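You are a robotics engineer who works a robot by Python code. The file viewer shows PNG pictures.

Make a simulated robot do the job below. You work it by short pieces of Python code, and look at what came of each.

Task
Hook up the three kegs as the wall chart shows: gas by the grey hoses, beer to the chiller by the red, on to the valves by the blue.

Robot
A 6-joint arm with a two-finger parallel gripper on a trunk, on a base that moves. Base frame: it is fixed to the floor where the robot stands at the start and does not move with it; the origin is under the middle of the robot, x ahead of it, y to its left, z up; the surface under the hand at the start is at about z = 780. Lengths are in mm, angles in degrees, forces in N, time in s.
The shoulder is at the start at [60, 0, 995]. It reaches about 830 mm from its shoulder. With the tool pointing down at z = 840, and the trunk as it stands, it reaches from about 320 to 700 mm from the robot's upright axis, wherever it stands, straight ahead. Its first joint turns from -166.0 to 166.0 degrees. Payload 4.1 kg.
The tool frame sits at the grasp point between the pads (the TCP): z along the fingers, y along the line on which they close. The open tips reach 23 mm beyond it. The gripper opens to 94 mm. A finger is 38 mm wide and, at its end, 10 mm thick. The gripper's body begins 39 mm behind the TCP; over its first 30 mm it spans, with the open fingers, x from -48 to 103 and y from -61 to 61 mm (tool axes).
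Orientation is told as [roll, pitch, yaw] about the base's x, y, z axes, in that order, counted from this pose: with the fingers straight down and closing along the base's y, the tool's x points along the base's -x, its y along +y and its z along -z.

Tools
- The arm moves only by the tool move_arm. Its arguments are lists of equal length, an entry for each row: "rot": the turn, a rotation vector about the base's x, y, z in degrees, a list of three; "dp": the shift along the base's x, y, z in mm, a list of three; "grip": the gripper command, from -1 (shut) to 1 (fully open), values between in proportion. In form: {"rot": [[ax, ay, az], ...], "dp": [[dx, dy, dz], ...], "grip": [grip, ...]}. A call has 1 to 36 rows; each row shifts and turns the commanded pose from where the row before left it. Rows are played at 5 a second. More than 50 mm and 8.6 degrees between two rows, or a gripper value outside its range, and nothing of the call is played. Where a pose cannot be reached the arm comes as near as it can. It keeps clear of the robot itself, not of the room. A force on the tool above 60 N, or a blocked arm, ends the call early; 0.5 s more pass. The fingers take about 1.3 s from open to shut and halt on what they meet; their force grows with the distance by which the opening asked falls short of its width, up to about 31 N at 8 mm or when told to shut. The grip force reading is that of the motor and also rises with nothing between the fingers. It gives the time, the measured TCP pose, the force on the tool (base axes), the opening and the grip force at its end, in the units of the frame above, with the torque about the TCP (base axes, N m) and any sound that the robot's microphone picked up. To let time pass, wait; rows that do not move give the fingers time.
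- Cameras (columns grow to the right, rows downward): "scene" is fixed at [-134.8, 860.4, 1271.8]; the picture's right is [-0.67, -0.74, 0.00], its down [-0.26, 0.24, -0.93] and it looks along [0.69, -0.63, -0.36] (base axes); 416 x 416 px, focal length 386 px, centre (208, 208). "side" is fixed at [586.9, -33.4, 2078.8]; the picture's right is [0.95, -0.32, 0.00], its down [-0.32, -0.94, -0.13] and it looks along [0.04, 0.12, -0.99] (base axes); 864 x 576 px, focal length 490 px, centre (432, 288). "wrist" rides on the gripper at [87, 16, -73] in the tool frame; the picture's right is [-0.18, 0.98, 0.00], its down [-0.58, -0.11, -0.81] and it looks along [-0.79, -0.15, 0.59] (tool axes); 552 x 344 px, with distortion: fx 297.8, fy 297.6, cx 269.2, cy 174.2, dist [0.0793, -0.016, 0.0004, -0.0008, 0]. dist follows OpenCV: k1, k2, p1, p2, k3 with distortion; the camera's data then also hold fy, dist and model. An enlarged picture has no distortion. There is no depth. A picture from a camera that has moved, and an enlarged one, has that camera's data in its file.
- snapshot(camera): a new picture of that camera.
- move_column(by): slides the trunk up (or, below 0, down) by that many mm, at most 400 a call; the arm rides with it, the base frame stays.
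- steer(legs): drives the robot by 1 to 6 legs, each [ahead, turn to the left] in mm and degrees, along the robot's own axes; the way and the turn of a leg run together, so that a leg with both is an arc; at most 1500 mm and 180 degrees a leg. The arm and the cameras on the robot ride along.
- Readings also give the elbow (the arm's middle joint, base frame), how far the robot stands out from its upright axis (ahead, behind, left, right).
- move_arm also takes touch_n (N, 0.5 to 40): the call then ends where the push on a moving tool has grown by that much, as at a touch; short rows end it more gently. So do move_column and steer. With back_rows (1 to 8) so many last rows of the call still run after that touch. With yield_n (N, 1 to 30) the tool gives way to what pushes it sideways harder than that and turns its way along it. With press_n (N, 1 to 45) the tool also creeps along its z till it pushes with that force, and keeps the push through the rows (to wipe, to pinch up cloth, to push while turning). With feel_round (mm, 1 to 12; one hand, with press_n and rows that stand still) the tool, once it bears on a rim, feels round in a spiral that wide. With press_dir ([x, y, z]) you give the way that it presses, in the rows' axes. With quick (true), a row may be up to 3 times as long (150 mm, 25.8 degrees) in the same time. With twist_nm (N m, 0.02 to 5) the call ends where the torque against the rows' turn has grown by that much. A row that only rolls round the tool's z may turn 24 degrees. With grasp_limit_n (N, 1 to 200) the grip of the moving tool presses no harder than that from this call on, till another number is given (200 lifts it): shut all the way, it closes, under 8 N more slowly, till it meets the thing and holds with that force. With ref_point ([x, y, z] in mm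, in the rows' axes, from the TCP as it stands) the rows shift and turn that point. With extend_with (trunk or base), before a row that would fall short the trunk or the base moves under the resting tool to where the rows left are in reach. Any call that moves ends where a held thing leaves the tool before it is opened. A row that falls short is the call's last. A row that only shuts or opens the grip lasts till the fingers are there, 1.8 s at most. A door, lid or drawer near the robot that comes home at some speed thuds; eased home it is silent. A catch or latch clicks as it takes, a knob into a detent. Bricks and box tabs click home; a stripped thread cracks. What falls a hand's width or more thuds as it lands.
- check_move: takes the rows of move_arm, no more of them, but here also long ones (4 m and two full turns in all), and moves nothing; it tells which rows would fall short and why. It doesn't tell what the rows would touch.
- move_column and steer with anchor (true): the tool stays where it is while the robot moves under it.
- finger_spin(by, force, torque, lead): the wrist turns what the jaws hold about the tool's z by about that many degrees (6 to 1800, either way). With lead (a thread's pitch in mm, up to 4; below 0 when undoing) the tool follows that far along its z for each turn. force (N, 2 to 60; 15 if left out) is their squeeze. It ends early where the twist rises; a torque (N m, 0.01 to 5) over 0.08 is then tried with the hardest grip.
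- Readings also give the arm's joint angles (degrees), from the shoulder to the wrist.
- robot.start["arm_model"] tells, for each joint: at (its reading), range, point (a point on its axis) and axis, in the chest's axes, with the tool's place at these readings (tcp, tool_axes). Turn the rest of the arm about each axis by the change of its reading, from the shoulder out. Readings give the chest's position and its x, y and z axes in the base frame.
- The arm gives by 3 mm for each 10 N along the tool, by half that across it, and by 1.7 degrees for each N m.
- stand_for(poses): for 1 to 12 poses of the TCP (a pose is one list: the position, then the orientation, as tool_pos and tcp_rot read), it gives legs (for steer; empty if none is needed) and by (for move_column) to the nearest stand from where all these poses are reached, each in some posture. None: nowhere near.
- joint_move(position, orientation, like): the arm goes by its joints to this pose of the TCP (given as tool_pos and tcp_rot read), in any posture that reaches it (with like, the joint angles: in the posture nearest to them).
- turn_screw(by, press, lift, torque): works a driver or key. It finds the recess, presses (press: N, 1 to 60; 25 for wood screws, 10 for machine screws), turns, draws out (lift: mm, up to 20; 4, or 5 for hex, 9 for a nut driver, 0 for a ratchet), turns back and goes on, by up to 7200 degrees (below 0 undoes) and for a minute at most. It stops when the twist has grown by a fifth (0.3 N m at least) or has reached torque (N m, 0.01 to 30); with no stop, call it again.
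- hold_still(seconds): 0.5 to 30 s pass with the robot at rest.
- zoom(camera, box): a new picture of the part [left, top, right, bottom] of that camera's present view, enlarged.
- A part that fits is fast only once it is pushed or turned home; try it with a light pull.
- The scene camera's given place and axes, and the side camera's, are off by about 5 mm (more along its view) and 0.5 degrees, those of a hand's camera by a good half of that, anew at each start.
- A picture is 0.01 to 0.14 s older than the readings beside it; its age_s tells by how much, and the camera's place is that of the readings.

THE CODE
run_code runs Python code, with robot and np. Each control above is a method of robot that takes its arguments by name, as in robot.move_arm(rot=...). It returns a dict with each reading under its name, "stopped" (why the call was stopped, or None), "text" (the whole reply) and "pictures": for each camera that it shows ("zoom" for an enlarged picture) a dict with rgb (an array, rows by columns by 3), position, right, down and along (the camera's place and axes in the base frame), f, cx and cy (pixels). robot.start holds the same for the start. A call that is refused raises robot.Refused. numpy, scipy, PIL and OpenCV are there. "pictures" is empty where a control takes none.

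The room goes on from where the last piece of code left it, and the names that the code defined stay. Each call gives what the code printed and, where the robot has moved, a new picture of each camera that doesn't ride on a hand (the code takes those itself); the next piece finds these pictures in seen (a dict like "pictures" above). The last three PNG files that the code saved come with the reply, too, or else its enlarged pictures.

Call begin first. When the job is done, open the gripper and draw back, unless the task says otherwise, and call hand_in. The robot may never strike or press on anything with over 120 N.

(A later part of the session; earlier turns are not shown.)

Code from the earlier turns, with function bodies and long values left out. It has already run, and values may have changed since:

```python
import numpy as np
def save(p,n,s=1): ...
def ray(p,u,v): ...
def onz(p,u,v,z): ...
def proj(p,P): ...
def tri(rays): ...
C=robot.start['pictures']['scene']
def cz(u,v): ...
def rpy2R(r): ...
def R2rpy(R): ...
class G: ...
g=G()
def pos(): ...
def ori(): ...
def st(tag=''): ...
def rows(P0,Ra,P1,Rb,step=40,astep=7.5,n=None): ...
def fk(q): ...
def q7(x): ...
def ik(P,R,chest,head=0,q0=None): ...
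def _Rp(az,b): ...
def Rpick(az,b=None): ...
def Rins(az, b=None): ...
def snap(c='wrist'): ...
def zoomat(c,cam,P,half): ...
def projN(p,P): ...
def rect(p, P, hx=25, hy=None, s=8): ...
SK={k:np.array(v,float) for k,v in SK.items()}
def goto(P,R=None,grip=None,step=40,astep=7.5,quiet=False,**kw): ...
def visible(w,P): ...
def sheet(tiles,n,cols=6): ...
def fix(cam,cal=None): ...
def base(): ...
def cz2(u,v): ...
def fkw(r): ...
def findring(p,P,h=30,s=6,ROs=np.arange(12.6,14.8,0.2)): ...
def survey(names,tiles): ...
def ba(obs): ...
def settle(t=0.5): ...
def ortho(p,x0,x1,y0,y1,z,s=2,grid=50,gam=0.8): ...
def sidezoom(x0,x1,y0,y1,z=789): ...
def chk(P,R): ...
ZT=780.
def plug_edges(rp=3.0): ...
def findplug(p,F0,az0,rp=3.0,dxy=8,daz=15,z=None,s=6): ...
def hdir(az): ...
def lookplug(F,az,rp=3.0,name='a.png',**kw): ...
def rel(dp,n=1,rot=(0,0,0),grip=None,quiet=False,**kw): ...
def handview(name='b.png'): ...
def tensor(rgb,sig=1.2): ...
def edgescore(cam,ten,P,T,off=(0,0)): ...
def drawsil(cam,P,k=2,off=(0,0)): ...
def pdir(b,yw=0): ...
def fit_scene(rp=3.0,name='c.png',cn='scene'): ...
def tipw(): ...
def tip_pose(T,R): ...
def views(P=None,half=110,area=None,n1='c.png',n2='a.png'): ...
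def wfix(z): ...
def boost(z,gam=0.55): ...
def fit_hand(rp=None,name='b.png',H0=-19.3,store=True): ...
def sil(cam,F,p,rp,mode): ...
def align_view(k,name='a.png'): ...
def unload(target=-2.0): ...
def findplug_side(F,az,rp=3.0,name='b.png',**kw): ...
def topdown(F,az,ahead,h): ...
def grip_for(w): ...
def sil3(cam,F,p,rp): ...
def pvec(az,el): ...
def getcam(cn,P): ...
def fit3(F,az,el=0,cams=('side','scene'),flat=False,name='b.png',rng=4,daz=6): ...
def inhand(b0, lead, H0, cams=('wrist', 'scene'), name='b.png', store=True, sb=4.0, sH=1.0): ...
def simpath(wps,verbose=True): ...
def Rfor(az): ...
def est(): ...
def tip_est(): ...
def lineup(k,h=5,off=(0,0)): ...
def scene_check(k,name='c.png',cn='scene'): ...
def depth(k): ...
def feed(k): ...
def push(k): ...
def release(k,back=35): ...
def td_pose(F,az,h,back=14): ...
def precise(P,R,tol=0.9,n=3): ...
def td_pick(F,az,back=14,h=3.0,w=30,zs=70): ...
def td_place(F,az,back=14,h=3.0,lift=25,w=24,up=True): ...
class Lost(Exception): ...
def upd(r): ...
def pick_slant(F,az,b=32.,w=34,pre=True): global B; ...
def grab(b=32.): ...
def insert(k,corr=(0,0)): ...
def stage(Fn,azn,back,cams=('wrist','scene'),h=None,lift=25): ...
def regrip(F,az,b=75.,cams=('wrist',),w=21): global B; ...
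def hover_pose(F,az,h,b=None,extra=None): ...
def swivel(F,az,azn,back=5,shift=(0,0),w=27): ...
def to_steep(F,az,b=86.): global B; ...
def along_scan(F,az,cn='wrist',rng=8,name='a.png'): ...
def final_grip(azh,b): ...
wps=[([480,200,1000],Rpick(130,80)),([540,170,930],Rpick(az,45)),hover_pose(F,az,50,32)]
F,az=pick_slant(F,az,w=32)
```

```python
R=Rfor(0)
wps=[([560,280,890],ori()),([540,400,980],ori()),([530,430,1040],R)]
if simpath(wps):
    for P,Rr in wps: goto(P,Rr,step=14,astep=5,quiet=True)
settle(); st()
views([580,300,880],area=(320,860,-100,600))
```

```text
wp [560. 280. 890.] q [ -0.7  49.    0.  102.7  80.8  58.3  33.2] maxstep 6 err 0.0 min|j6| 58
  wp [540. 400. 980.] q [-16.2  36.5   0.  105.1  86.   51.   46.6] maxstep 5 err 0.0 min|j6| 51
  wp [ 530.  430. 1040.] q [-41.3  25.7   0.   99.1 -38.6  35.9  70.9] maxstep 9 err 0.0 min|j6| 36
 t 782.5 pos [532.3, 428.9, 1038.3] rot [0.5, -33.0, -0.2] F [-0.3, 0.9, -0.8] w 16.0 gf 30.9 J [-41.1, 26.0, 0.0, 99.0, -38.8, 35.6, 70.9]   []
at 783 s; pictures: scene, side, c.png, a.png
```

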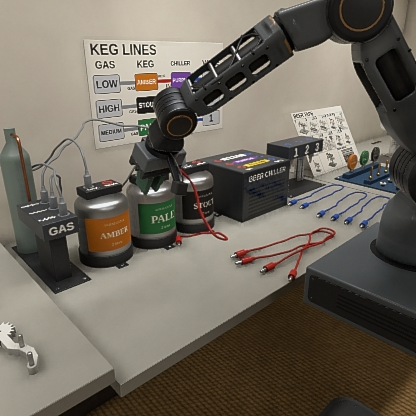

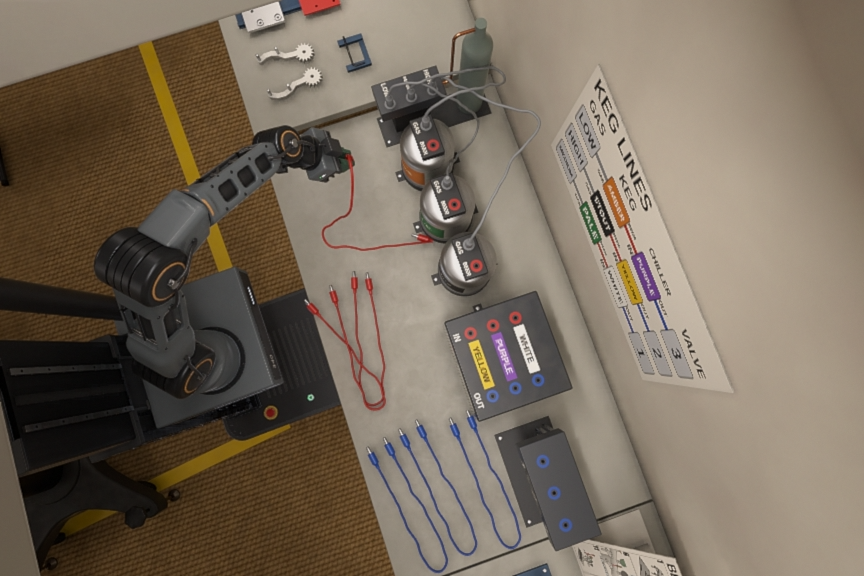

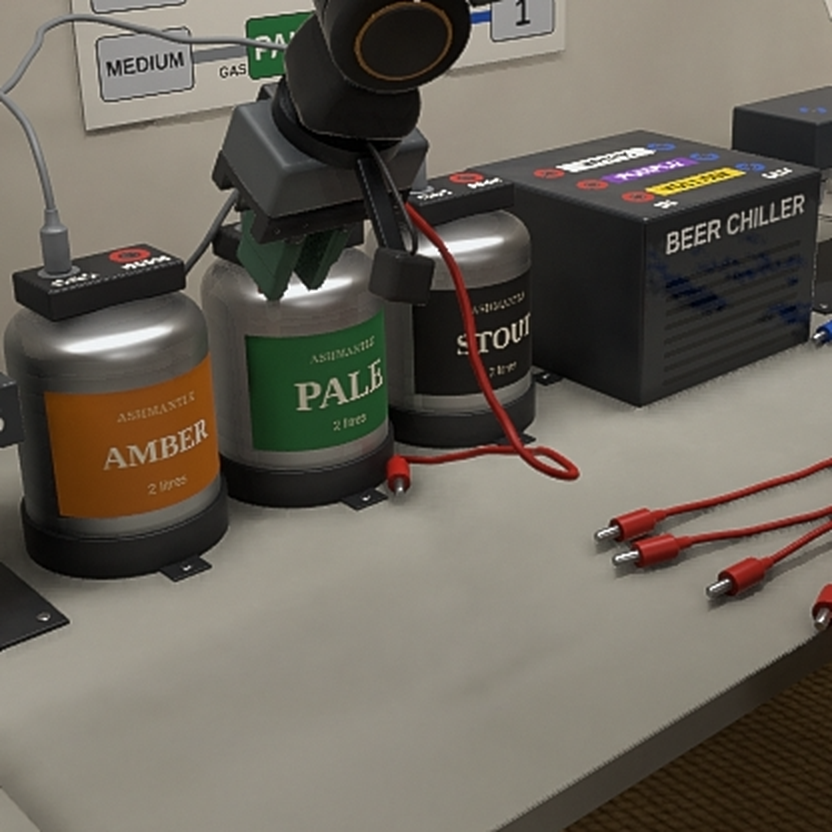

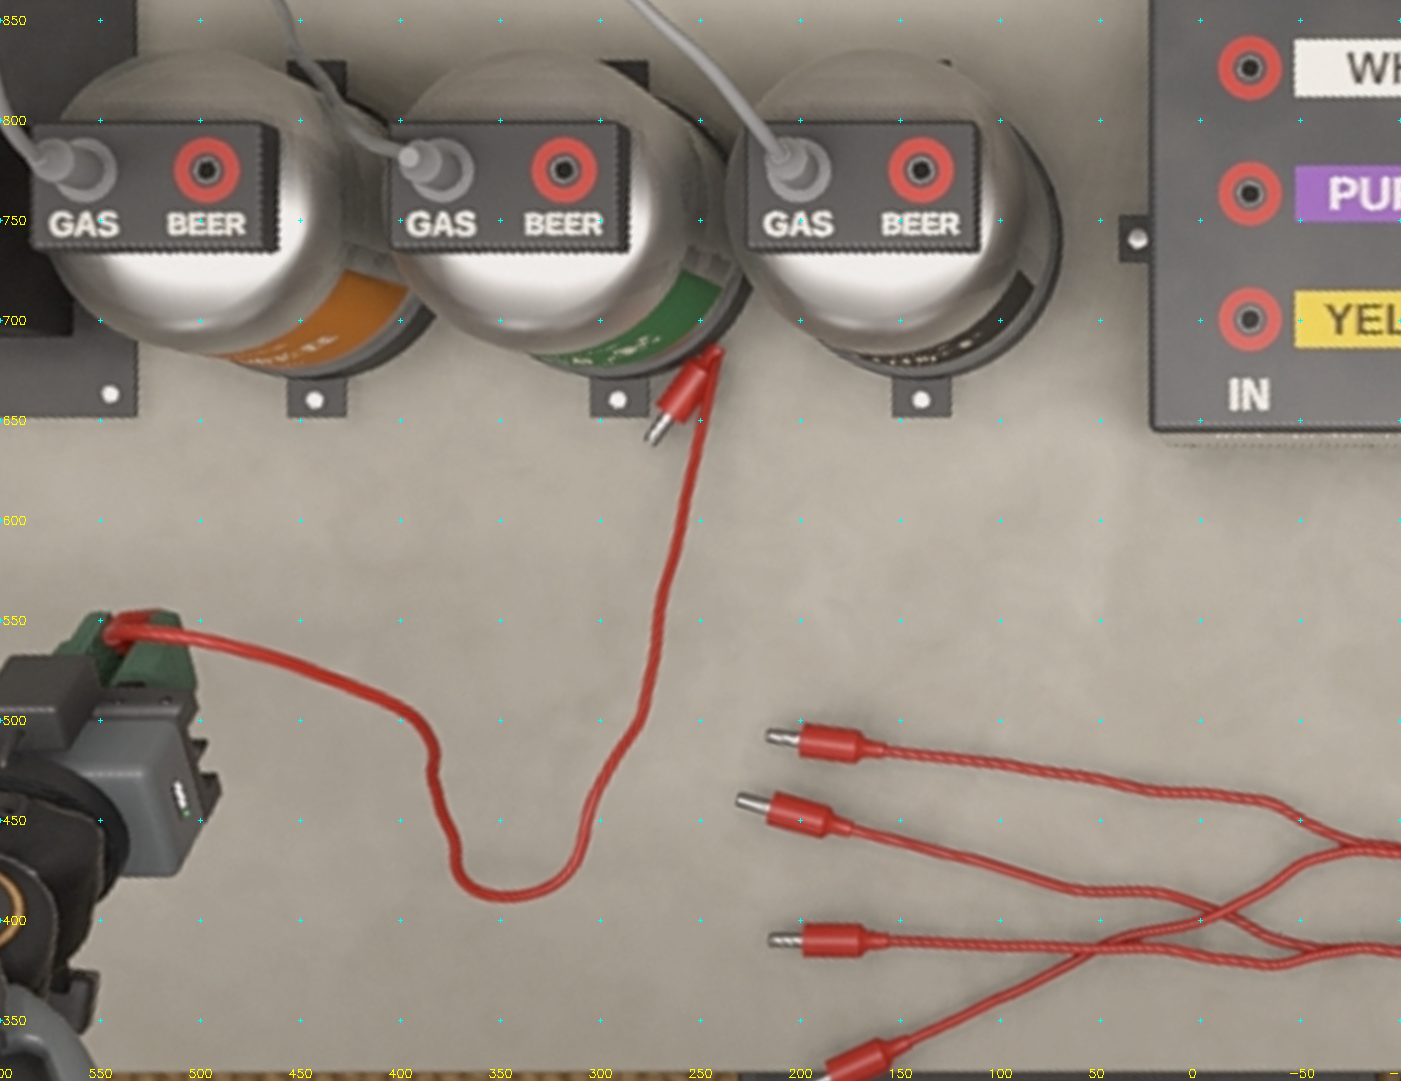

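```python
wps=[([440,380,1110],R),([410,250,1130],R),([440,80,1130],R),([480,-30,1120],R)]
ims=[]
if simpath(wps):
    for P,Rr in wps: 
        goto(P,Rr,step=12,astep=5,quiet=True); settle(); ims.append(snap('scene')['rgb'][60:340,60:340])
save(np.hstack(ims),'b.png',1.5); st()
views([580,200,880],area=(320,860,-150,450))
```

```text
wp [ 440.  380. 1110.] q [-45.1   3.6   0.  116.2 -36.   41.8  70.3] maxstep 7 err 0.0 min|j6| 37
  wp [ 410.  250. 1130.] q [-30.1 -17.4   0.  133.5 -27.1  38.   49.6] maxstep 9 err 0.0 min|j6| 38
  wp [ 440.   80. 1130.] q [  9.2 -18.7   0.  134.5   8.5  31.7 -13.4] maxstep 17 err 0.0 min|j6| 32
  wp [ 480.  -30. 1120.] q [ 27.8  -4.5   0.  123.3  26.2  33.9 -44.5] maxstep 18 err 0.0 min|j6| 32
 t 802.2 pos [479.3, -30.7, 1117.0] rot [0.7, -32.9, -0.8] F [0.8, -0.9, -0.7] w 16.0 gf 31.1 J [27.8, -4.6, 0.0, 123.8, 26.2, 33.5, -44.1]   []
at 804 s; pictures: scene, side, b.png, c.png, a.png
```

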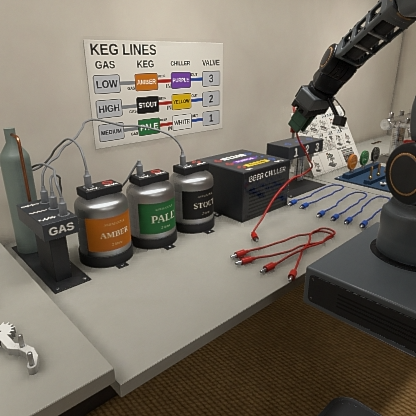

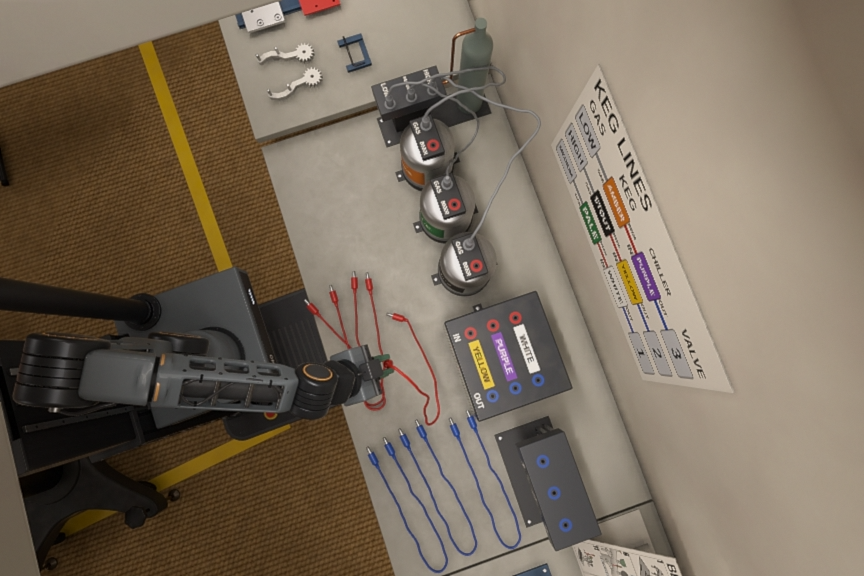

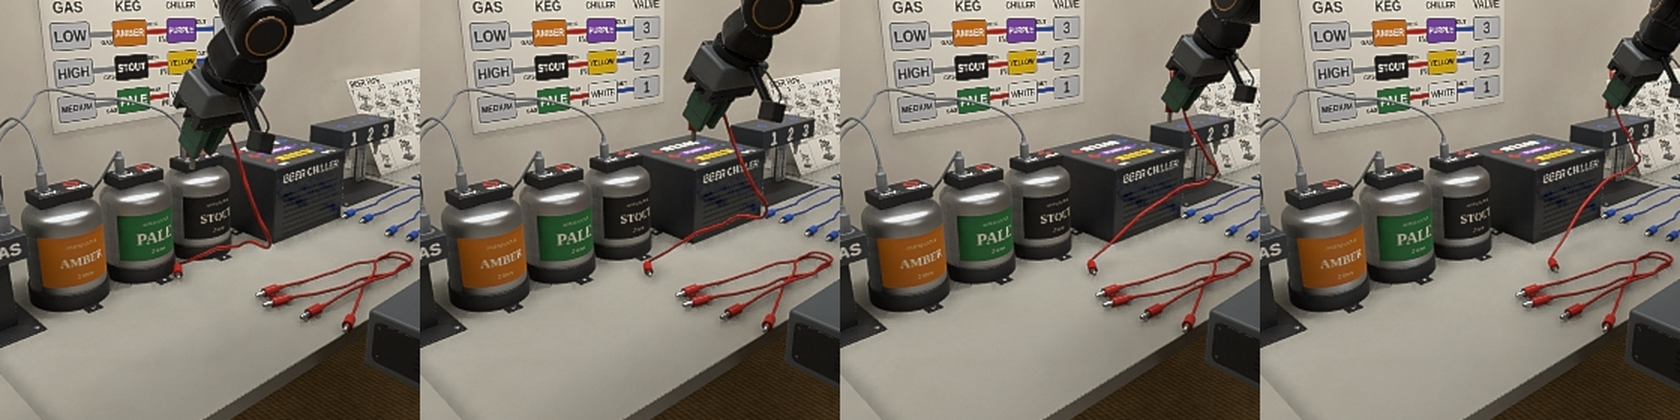

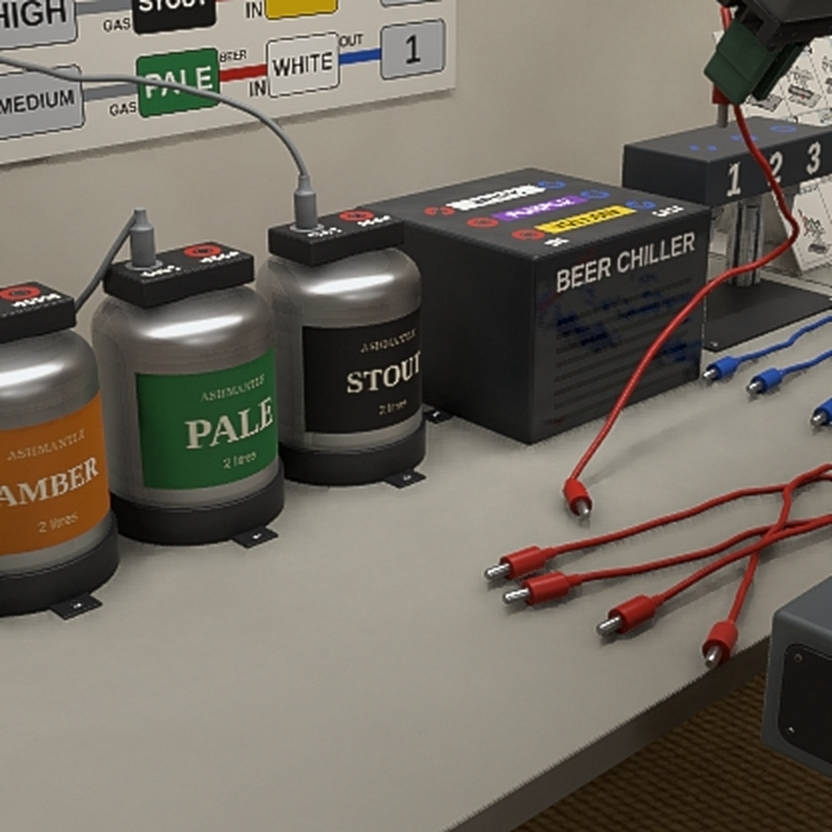

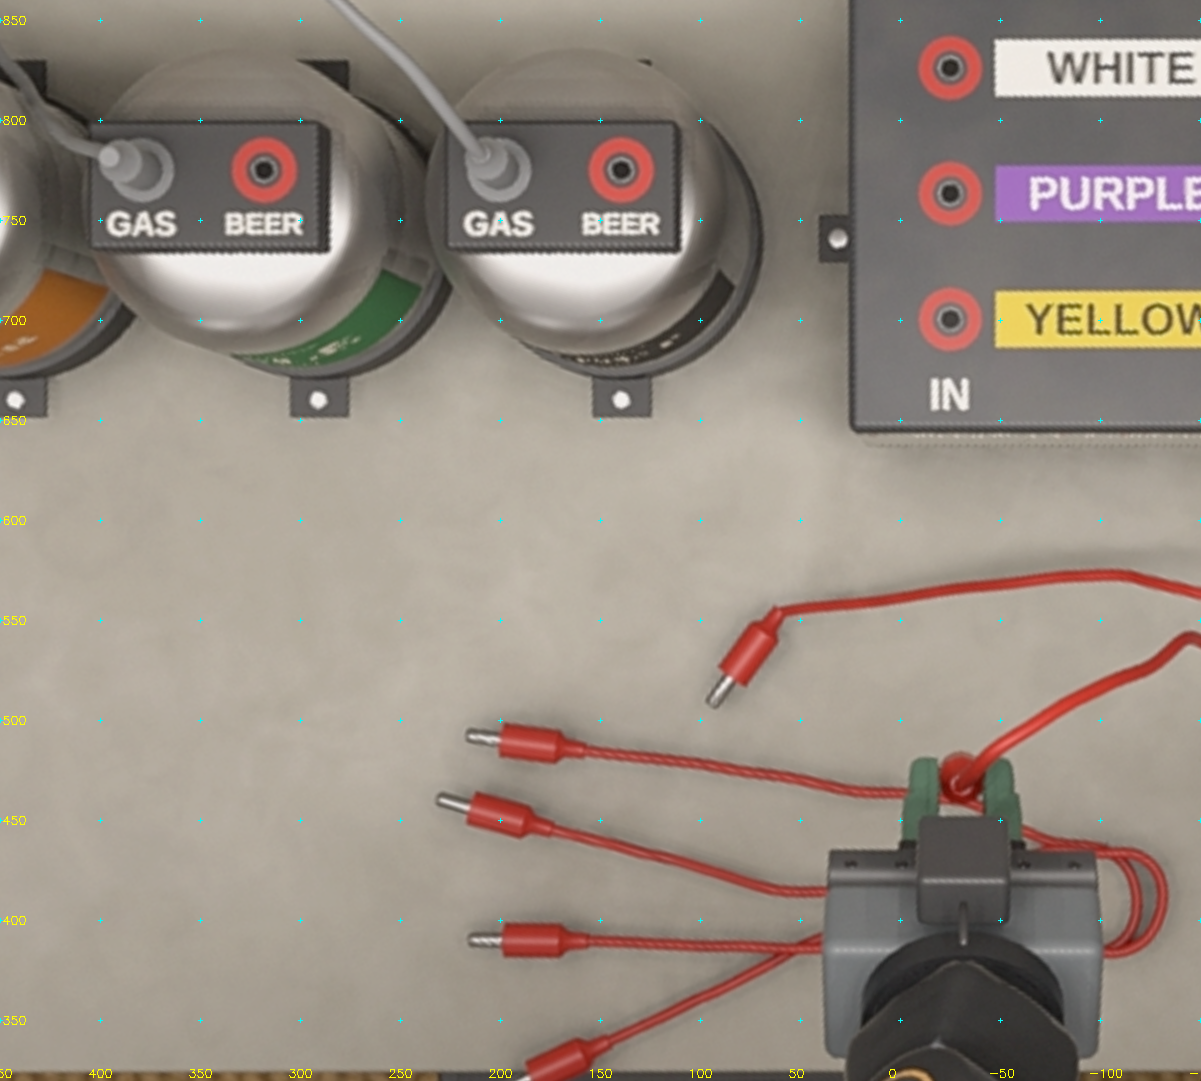

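```python
wps=[([600,-26,1150],R),([740,-26,1120],R),tip_pose(SK['Wi']+[0,0,30],R)]
ims=[]
if simpath(wps):
    for P,Rr in wps: 
        goto(P,Rr,step=12,astep=5,quiet=True); settle(); ims.append(snap('scene')['rgb'][60:340,100:380])
save(np.hstack(ims),'b.png',1.5); st()
views([650,0,900],half=70,area=(420,880,-280,250))
```

```text
wp [ 600.  -26. 1150.] q [ 20.3  13.    0.   97.3  16.5  39.4 -28.6] maxstep 10 err 0.0 min|j6| 35
  wp [ 740.  -26. 1120.] q [ 15.8  40.6   0.   60.6  11.   47.2 -19.2] maxstep 15 err 0.0 min|j6| 40
  wp [ 776.4  -26.2 1030.5] q [ 15.   53.    0.   54.2  11.6  41.2 -19.8] maxstep 7 err 0.0 min|j6| 41
 t 817.3 pos [776.1, -25.7, 1030.2] rot [0.5, -32.7, -0.4] F [-0.7, 0.7, -0.5] w 16.0 gf 31.0 J [14.8, 52.7, 0.0, 54.7, 11.2, 41.2, -19.3]   []
at 817 s; pictures: scene, side, b.png, c.png, a.png
```

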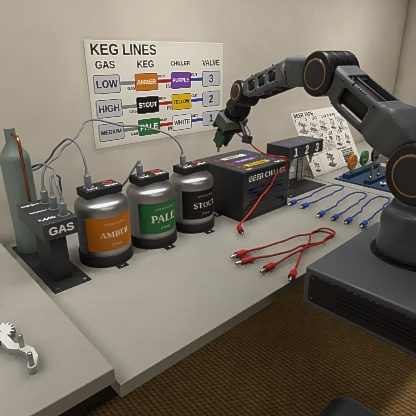

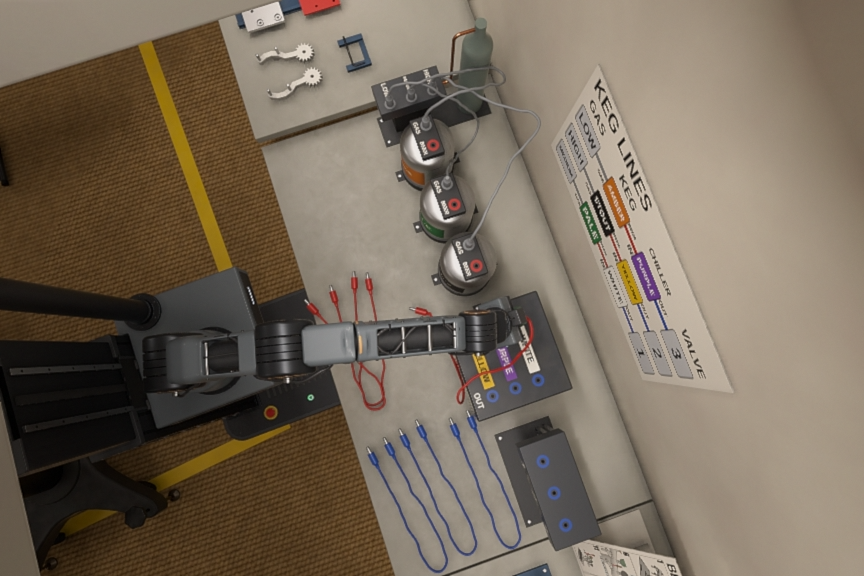

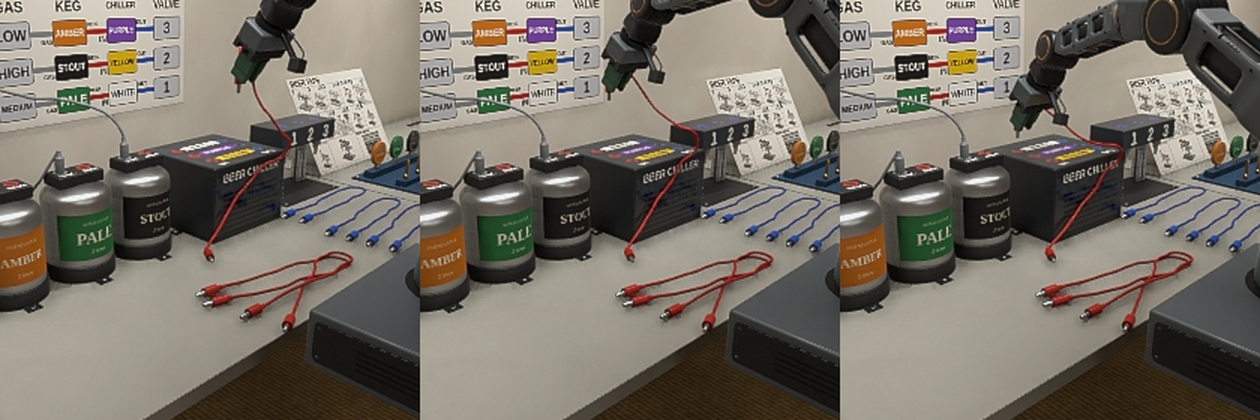

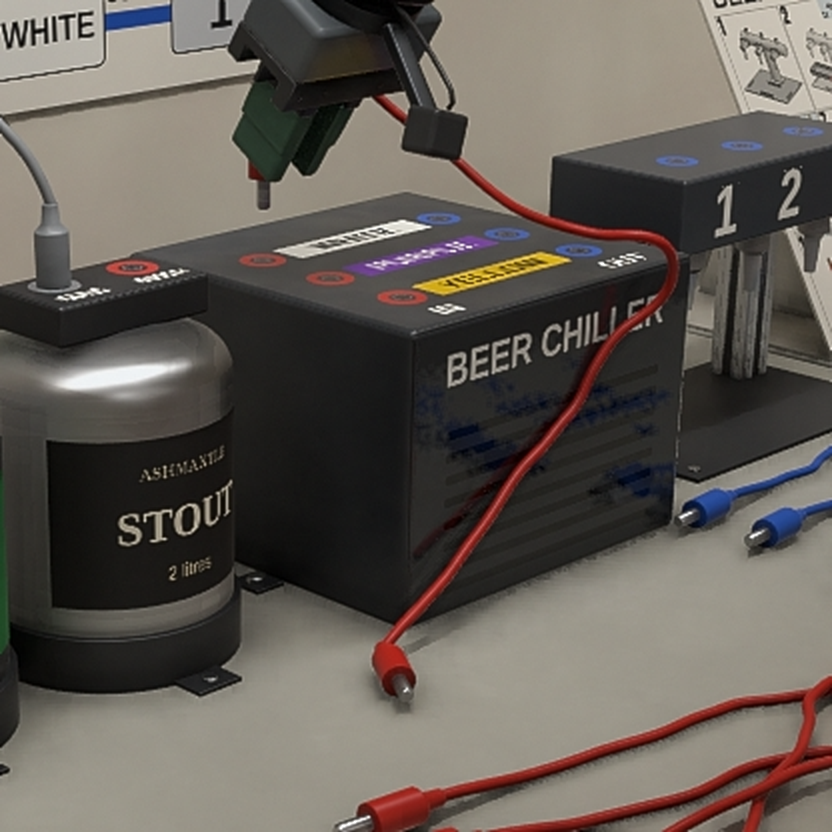

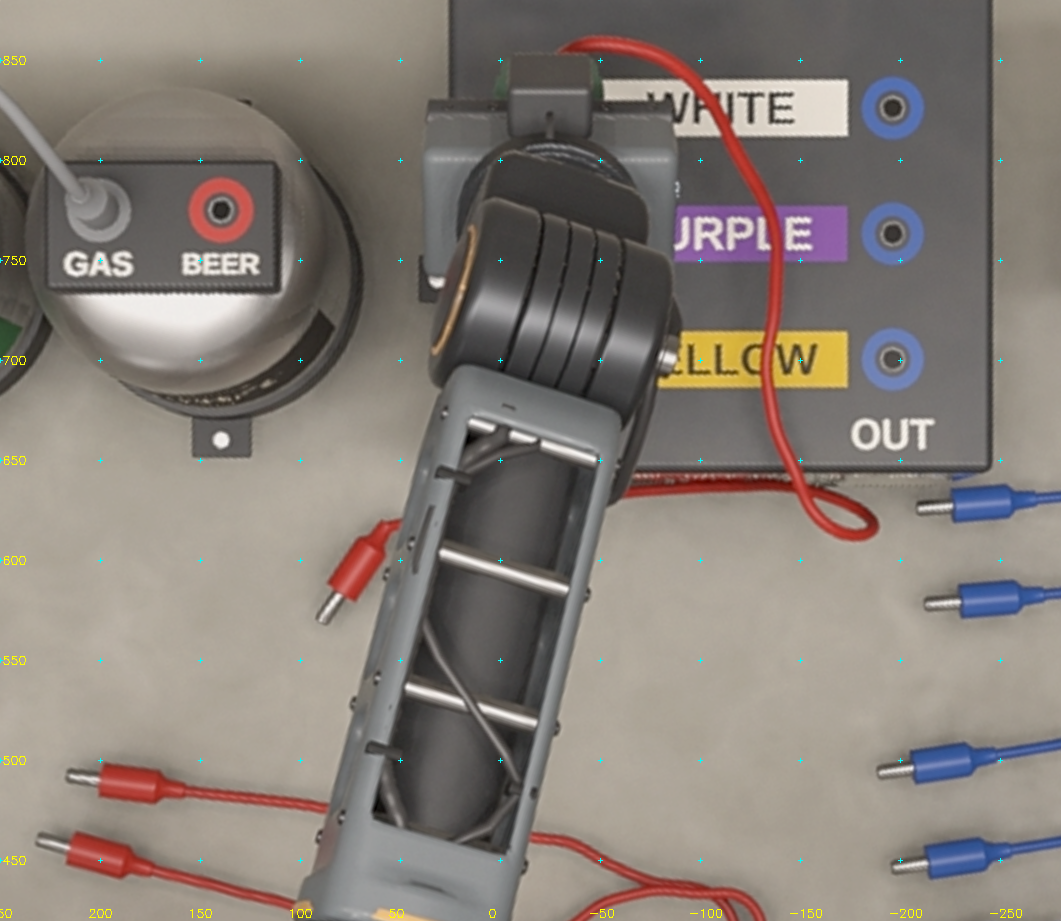

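```python
x=inhand(32.5,32.5,-19.5)
R=Rfor(0); goto(*tip_pose(SK['Wi']+[0,0,15],R),step=8,quiet=True)
lineup('Wi'); Q,Q2,T,sc=align_view('Wi'); e=scene_check('Wi')
```

```text
inhand [32.48, -0.15, -19.56, 33.71, -0.25, -0.01, -0.1] 0.72 tip_t [11.4 -0.3 52.9]
  lineup err [  0.5  -0.9 -10.1]
  lineup err [-0.   0.7  0.3]
ring [796.2 -26.  950. ] 0.81 13.5 by size [792.7 -25.5 951.8] known [796.3 -26.  950. ] tip [796.3 -26.7 954.7]
scene: socket minus tip (right,down) mm [ 0.2 -0.1] ring 0.51 pin 0.78
at 820 s; pictures: scene, side, b.png, a.png, c.png
```

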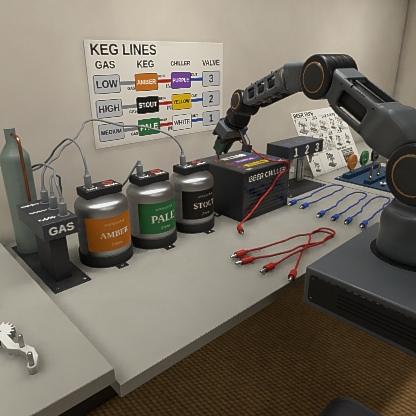

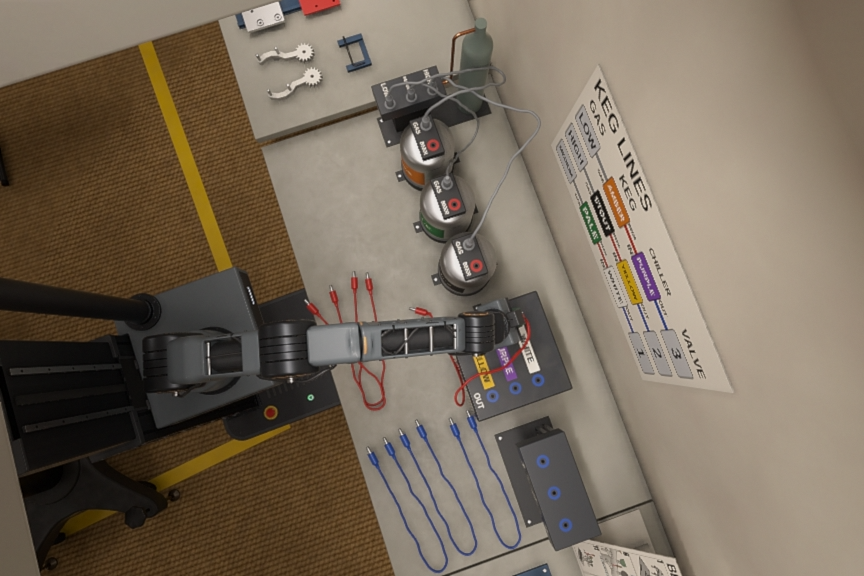

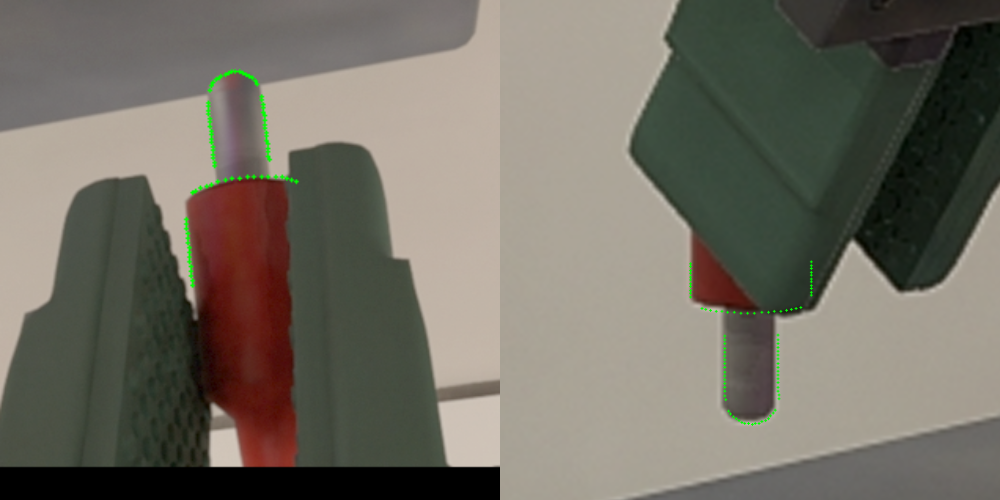

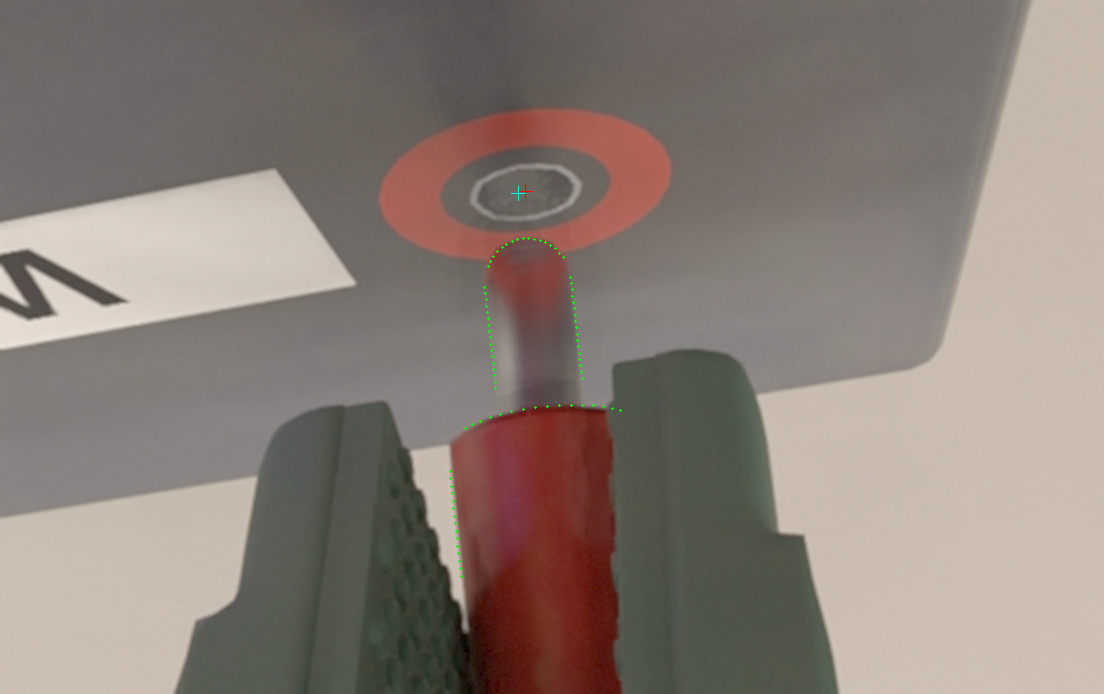

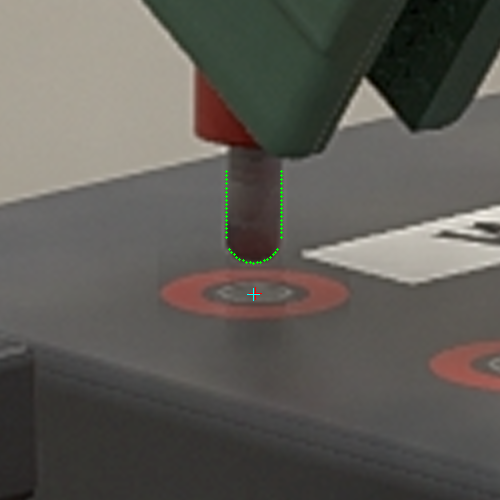

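```python
g.rp=3.8
ok=insert('Wi',(-0.5,0.4))
if ok:
    release('Wi'); rel([-60,15,70],n=6)
    goto([500,220,1060],Rpick(150,90),step=25,quiet=True); settle()
    save(ortho(sidezoom(480,860,-200,200),480,860,-200,200,789,s=2.5),'a.png')
    save(boost(zoomat('scene',C,[650,30,880],55),.8),'c.png',2)
    F,az,el=fit3([586,81,789],148,0,cams=('side','scene'),rng=5,daz=8)
```

```text
entry 1.7 [-0.8, 0.2, 0.7]
   d 5.0 [0.4, 1.5, -0.4];   d 5.8 [-0.7, 2.1, 1.4];   d 6.5 [-0.1, 0.5, 1.9];   d 7.3 [0.1, 0.1, 4.5];   d 9.9 [0.4, 0.9, 2.0];   d 11.6 [-1.5, 1.2, 3.3];   d 13.1 [-1.9, 2.0, 5.8];   d 13.5 [-0.6, 2.0, 6.8];   d 14.0 [0.1, 1.4, 9.8];   d 13.8 [-0.8, 1.6, 10.7];   d 14.1 [-0.5, 1.2, 11.0];  !! heard: snap
   d 16.9 [0.7, 1.5, 9.4];   d 17.3 [1.7, -0.1, 10.0];   d 17.3 [-0.5, 0.7, 12.6];   d 17.3 [0.3, 0.8, 13.1];
snap True depth 17.3
pull [-0.7, 0.5, -2.1] tip [795.6 -26.4 930.9]
depth under pull 18.6
released t 846.8 pos [728.8, -24.7, 999.5] rot [0.3, -33.6, -0.2] F [0.0, -1.0, 1.0] w 32.2 gf 0.1 J [15.8, 44.5, 0.0, 75.1, 16.5, 28.6, -26.2]   []
rel t 848.5 pos [669.1, -10.5, 1072.3] rot [0.1, -33.6, -0.5] F [-0.3, -0.2, -0.5] w 32.2 gf 0.0 J [15.8, 27.9, 0.0, 89.8, 15.6, 30.4, -25.1]   []
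fit3 [583.3  79.8 788.7] az 145.6 el -3.8 score 0.81
at 852 s; pictures: scene, side, a.png, c.png, b.png
```

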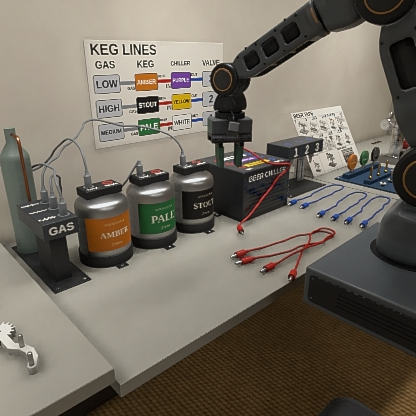

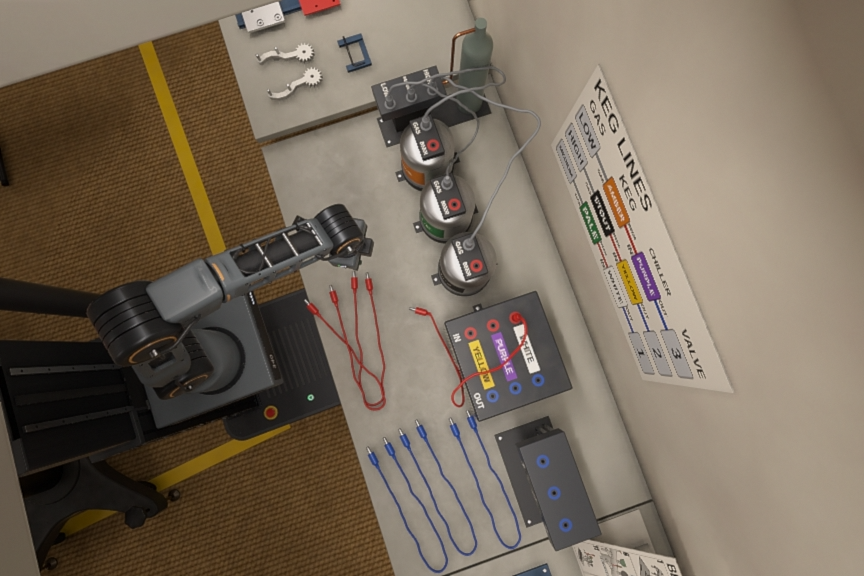

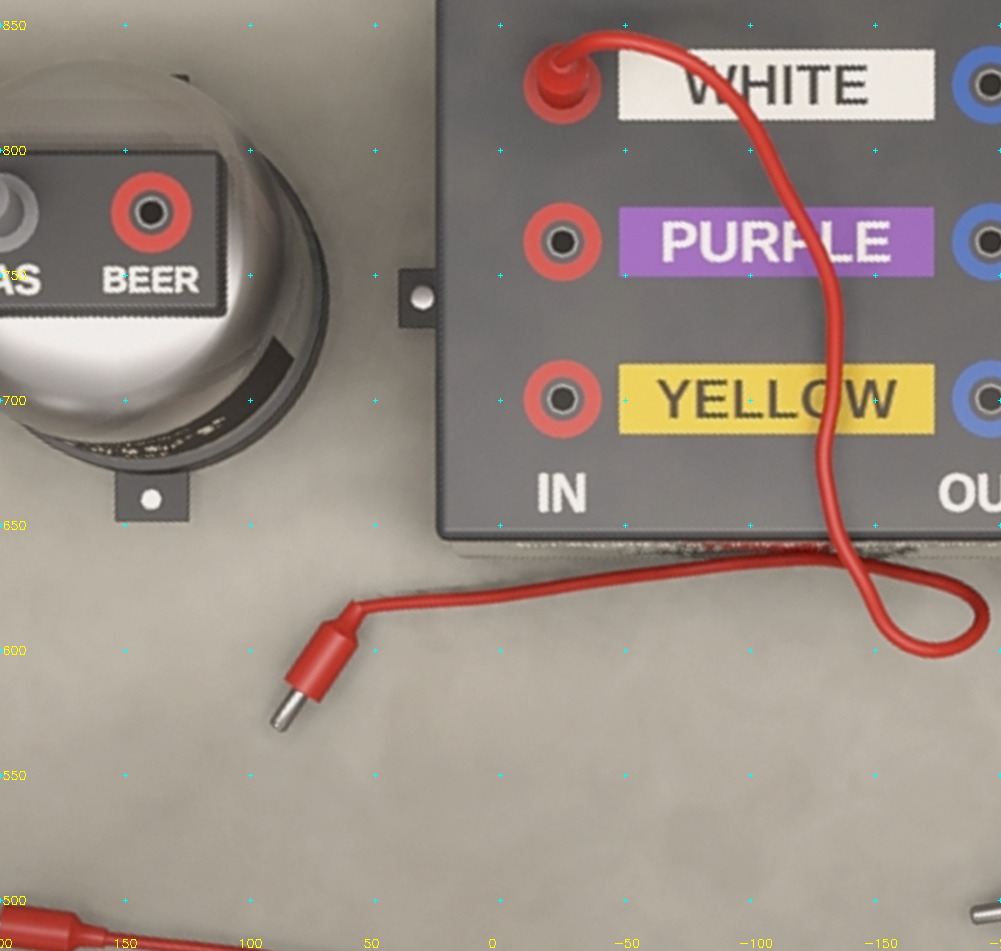

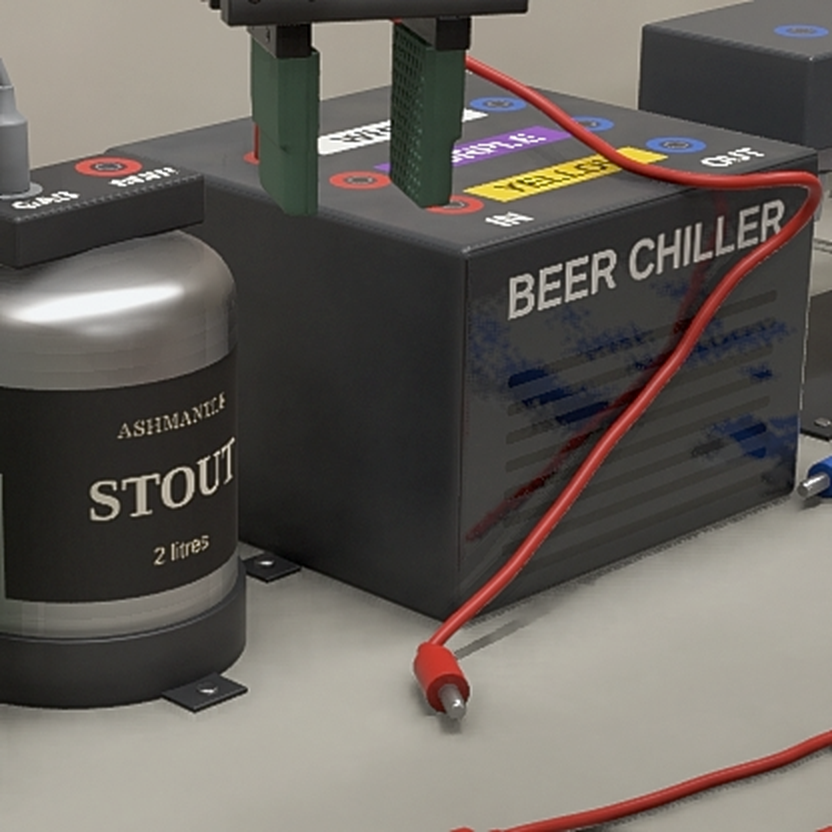

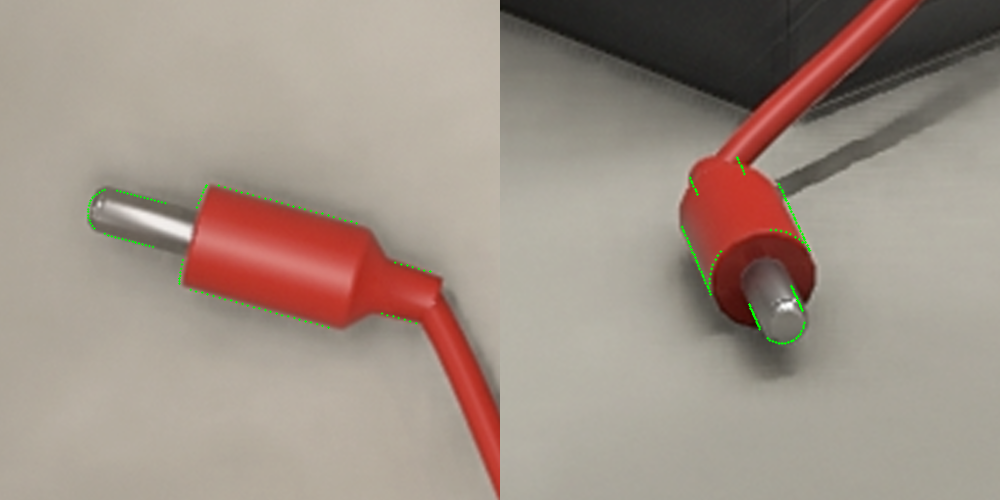

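```python
F,az,_=fit3([584,79,789],146,0,cams=('side',),flat=True,name=None)
goto([560,110,960],Rpick(az,90),step=22,quiet=True)
Fn=swivel(F,az,103,shift=(-28,15))
to_steep(Fn,103)
F,az,el=fit3(Fn,103,0,cams=('wrist',),flat=True,rng=6,daz=6)
save(getcam('scene',F),'c.png',2)
```

```text
fit3 [583.3  79.8 789. ] az 145.7 el 0.0 score 0.83
picked t 861.8 pos [586.9, 76.5, 803.5] rot [0.1, 0.4, -34.1] F [-0.4, -0.2, -0.7] w 16.6 gf 31.1 J [5.7, 54.5, 0.0, 90.9, 0.5, 34.9, 29.6]   []
swivelled t 867.5 pos [580.3, 107.3, 803.7] rot [0.0, 0.3, -77.3] F [-0.2, 0.1, -1.2] w 21.6 gf 0.1 J [2.3, 53.2, 0.0, 93.4, 0.5, 33.5, 76.0]   []
fit3 [580.  100.9 789. ] az 108.6 el 0.0 score 0.65
at 870 s; pictures: scene, side, b.png, c.png
```

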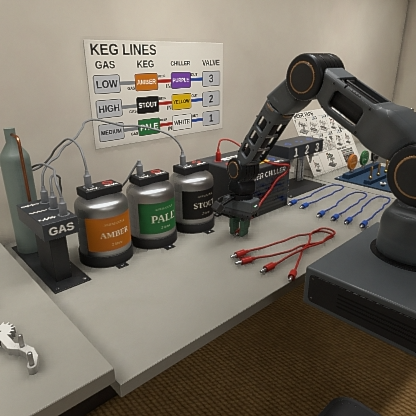

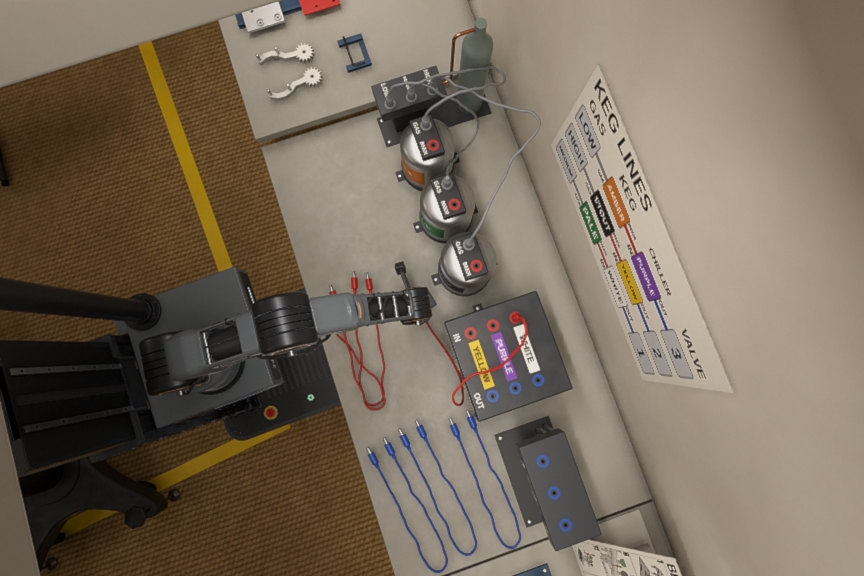

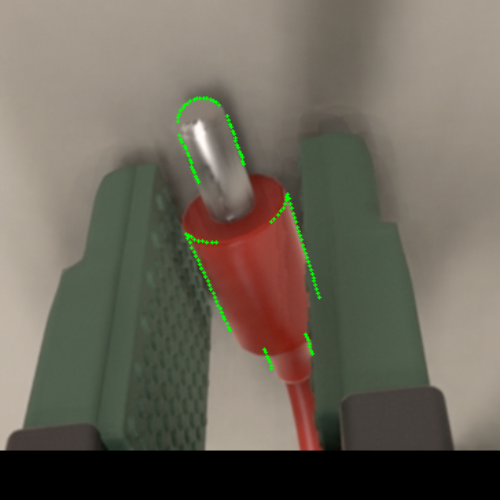

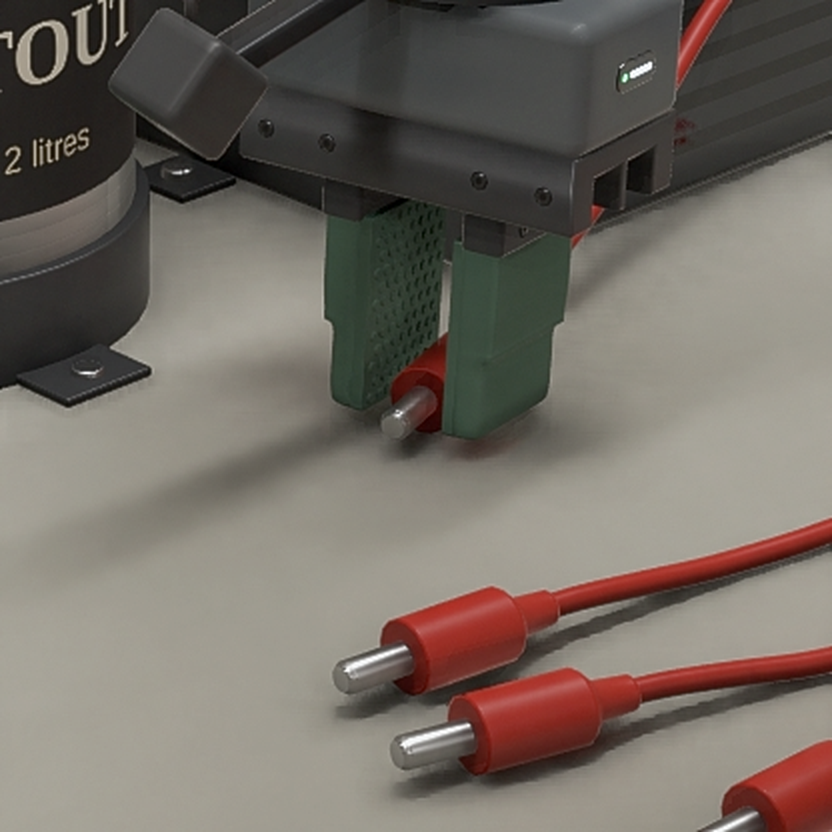

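```python
def chase(azh,b=86.,lead0=None,n=3):
    lead=19*np.sin(np.radians(b))+23*np.cos(np.radians(b))+3
    for i in range(n):
        Pe,Re=est(); Fg=Pe+(lead if lead0 is None else lead0)*hdir(azh); Fg[2]=ZT+9; lead0=None
        F,az,_=fit3(Fg,azh,0,cams=('wrist',),flat=True,rng=4,daz=6,name=None); F=along_scan(F,az,rng=12)
        al=(F-Pe)@hdir(azh)-lead; print('chase',round(al,1))
        if abs(al)<2: return True
        rel(al*hdir(azh),n=int(abs(al)//3+1),quiet=True); settle(0.8)
    return False
if chase(103,lead0=13):
    final_grip(103,86.)
    x=inhand(86,24,-15.5)
```

```text
fit3 [579.8 100.8 789. ] az 109.2 el 0.0 score 0.66
along scan -0.4 0.59
chase -11.2
fit3 [579.9  98.6 789. ] az 109.2 el 0.0 score 0.68
along scan -0.0 0.59
chase -0.1
rel t 873.9 pos [587.2, 76.8, 803.3] rot [0.0, 3.9, -76.8] F [-0.1, 0.4, 0.2] w 21.6 gf 0.0 J [7.0, 54.7, 0.0, 90.3, 6.3, 36.3, 66.3] STOP stopped in row 7: the force on the tool changed by as much as was asked; the commanded pose now lies on the row's line, as far along as the tool got []
fit3 [580.5  99.3 789. ] az 108.7 el 0.0 score 0.69
along scan 0.0 0.61
along 0.1 z 804.3
closed t 875.7 pos [587.2, 76.8, 803.3] rot [0.0, 3.9, -76.8] F [0.8, -0.4, 0.9] w 16.5 gf 30.5 J [7.0, 54.7, 0.0, 90.3, 6.3, 36.3, 66.3]   []
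w 16.5
inhand [20.92, -0.25, -15.63, 90.16, 0.57, 0.34, -0.16] 0.65 tip_t [38.1  0.1 15.9]
at 882 s; pictures: scene, side, a.png, c.png, b.png
```

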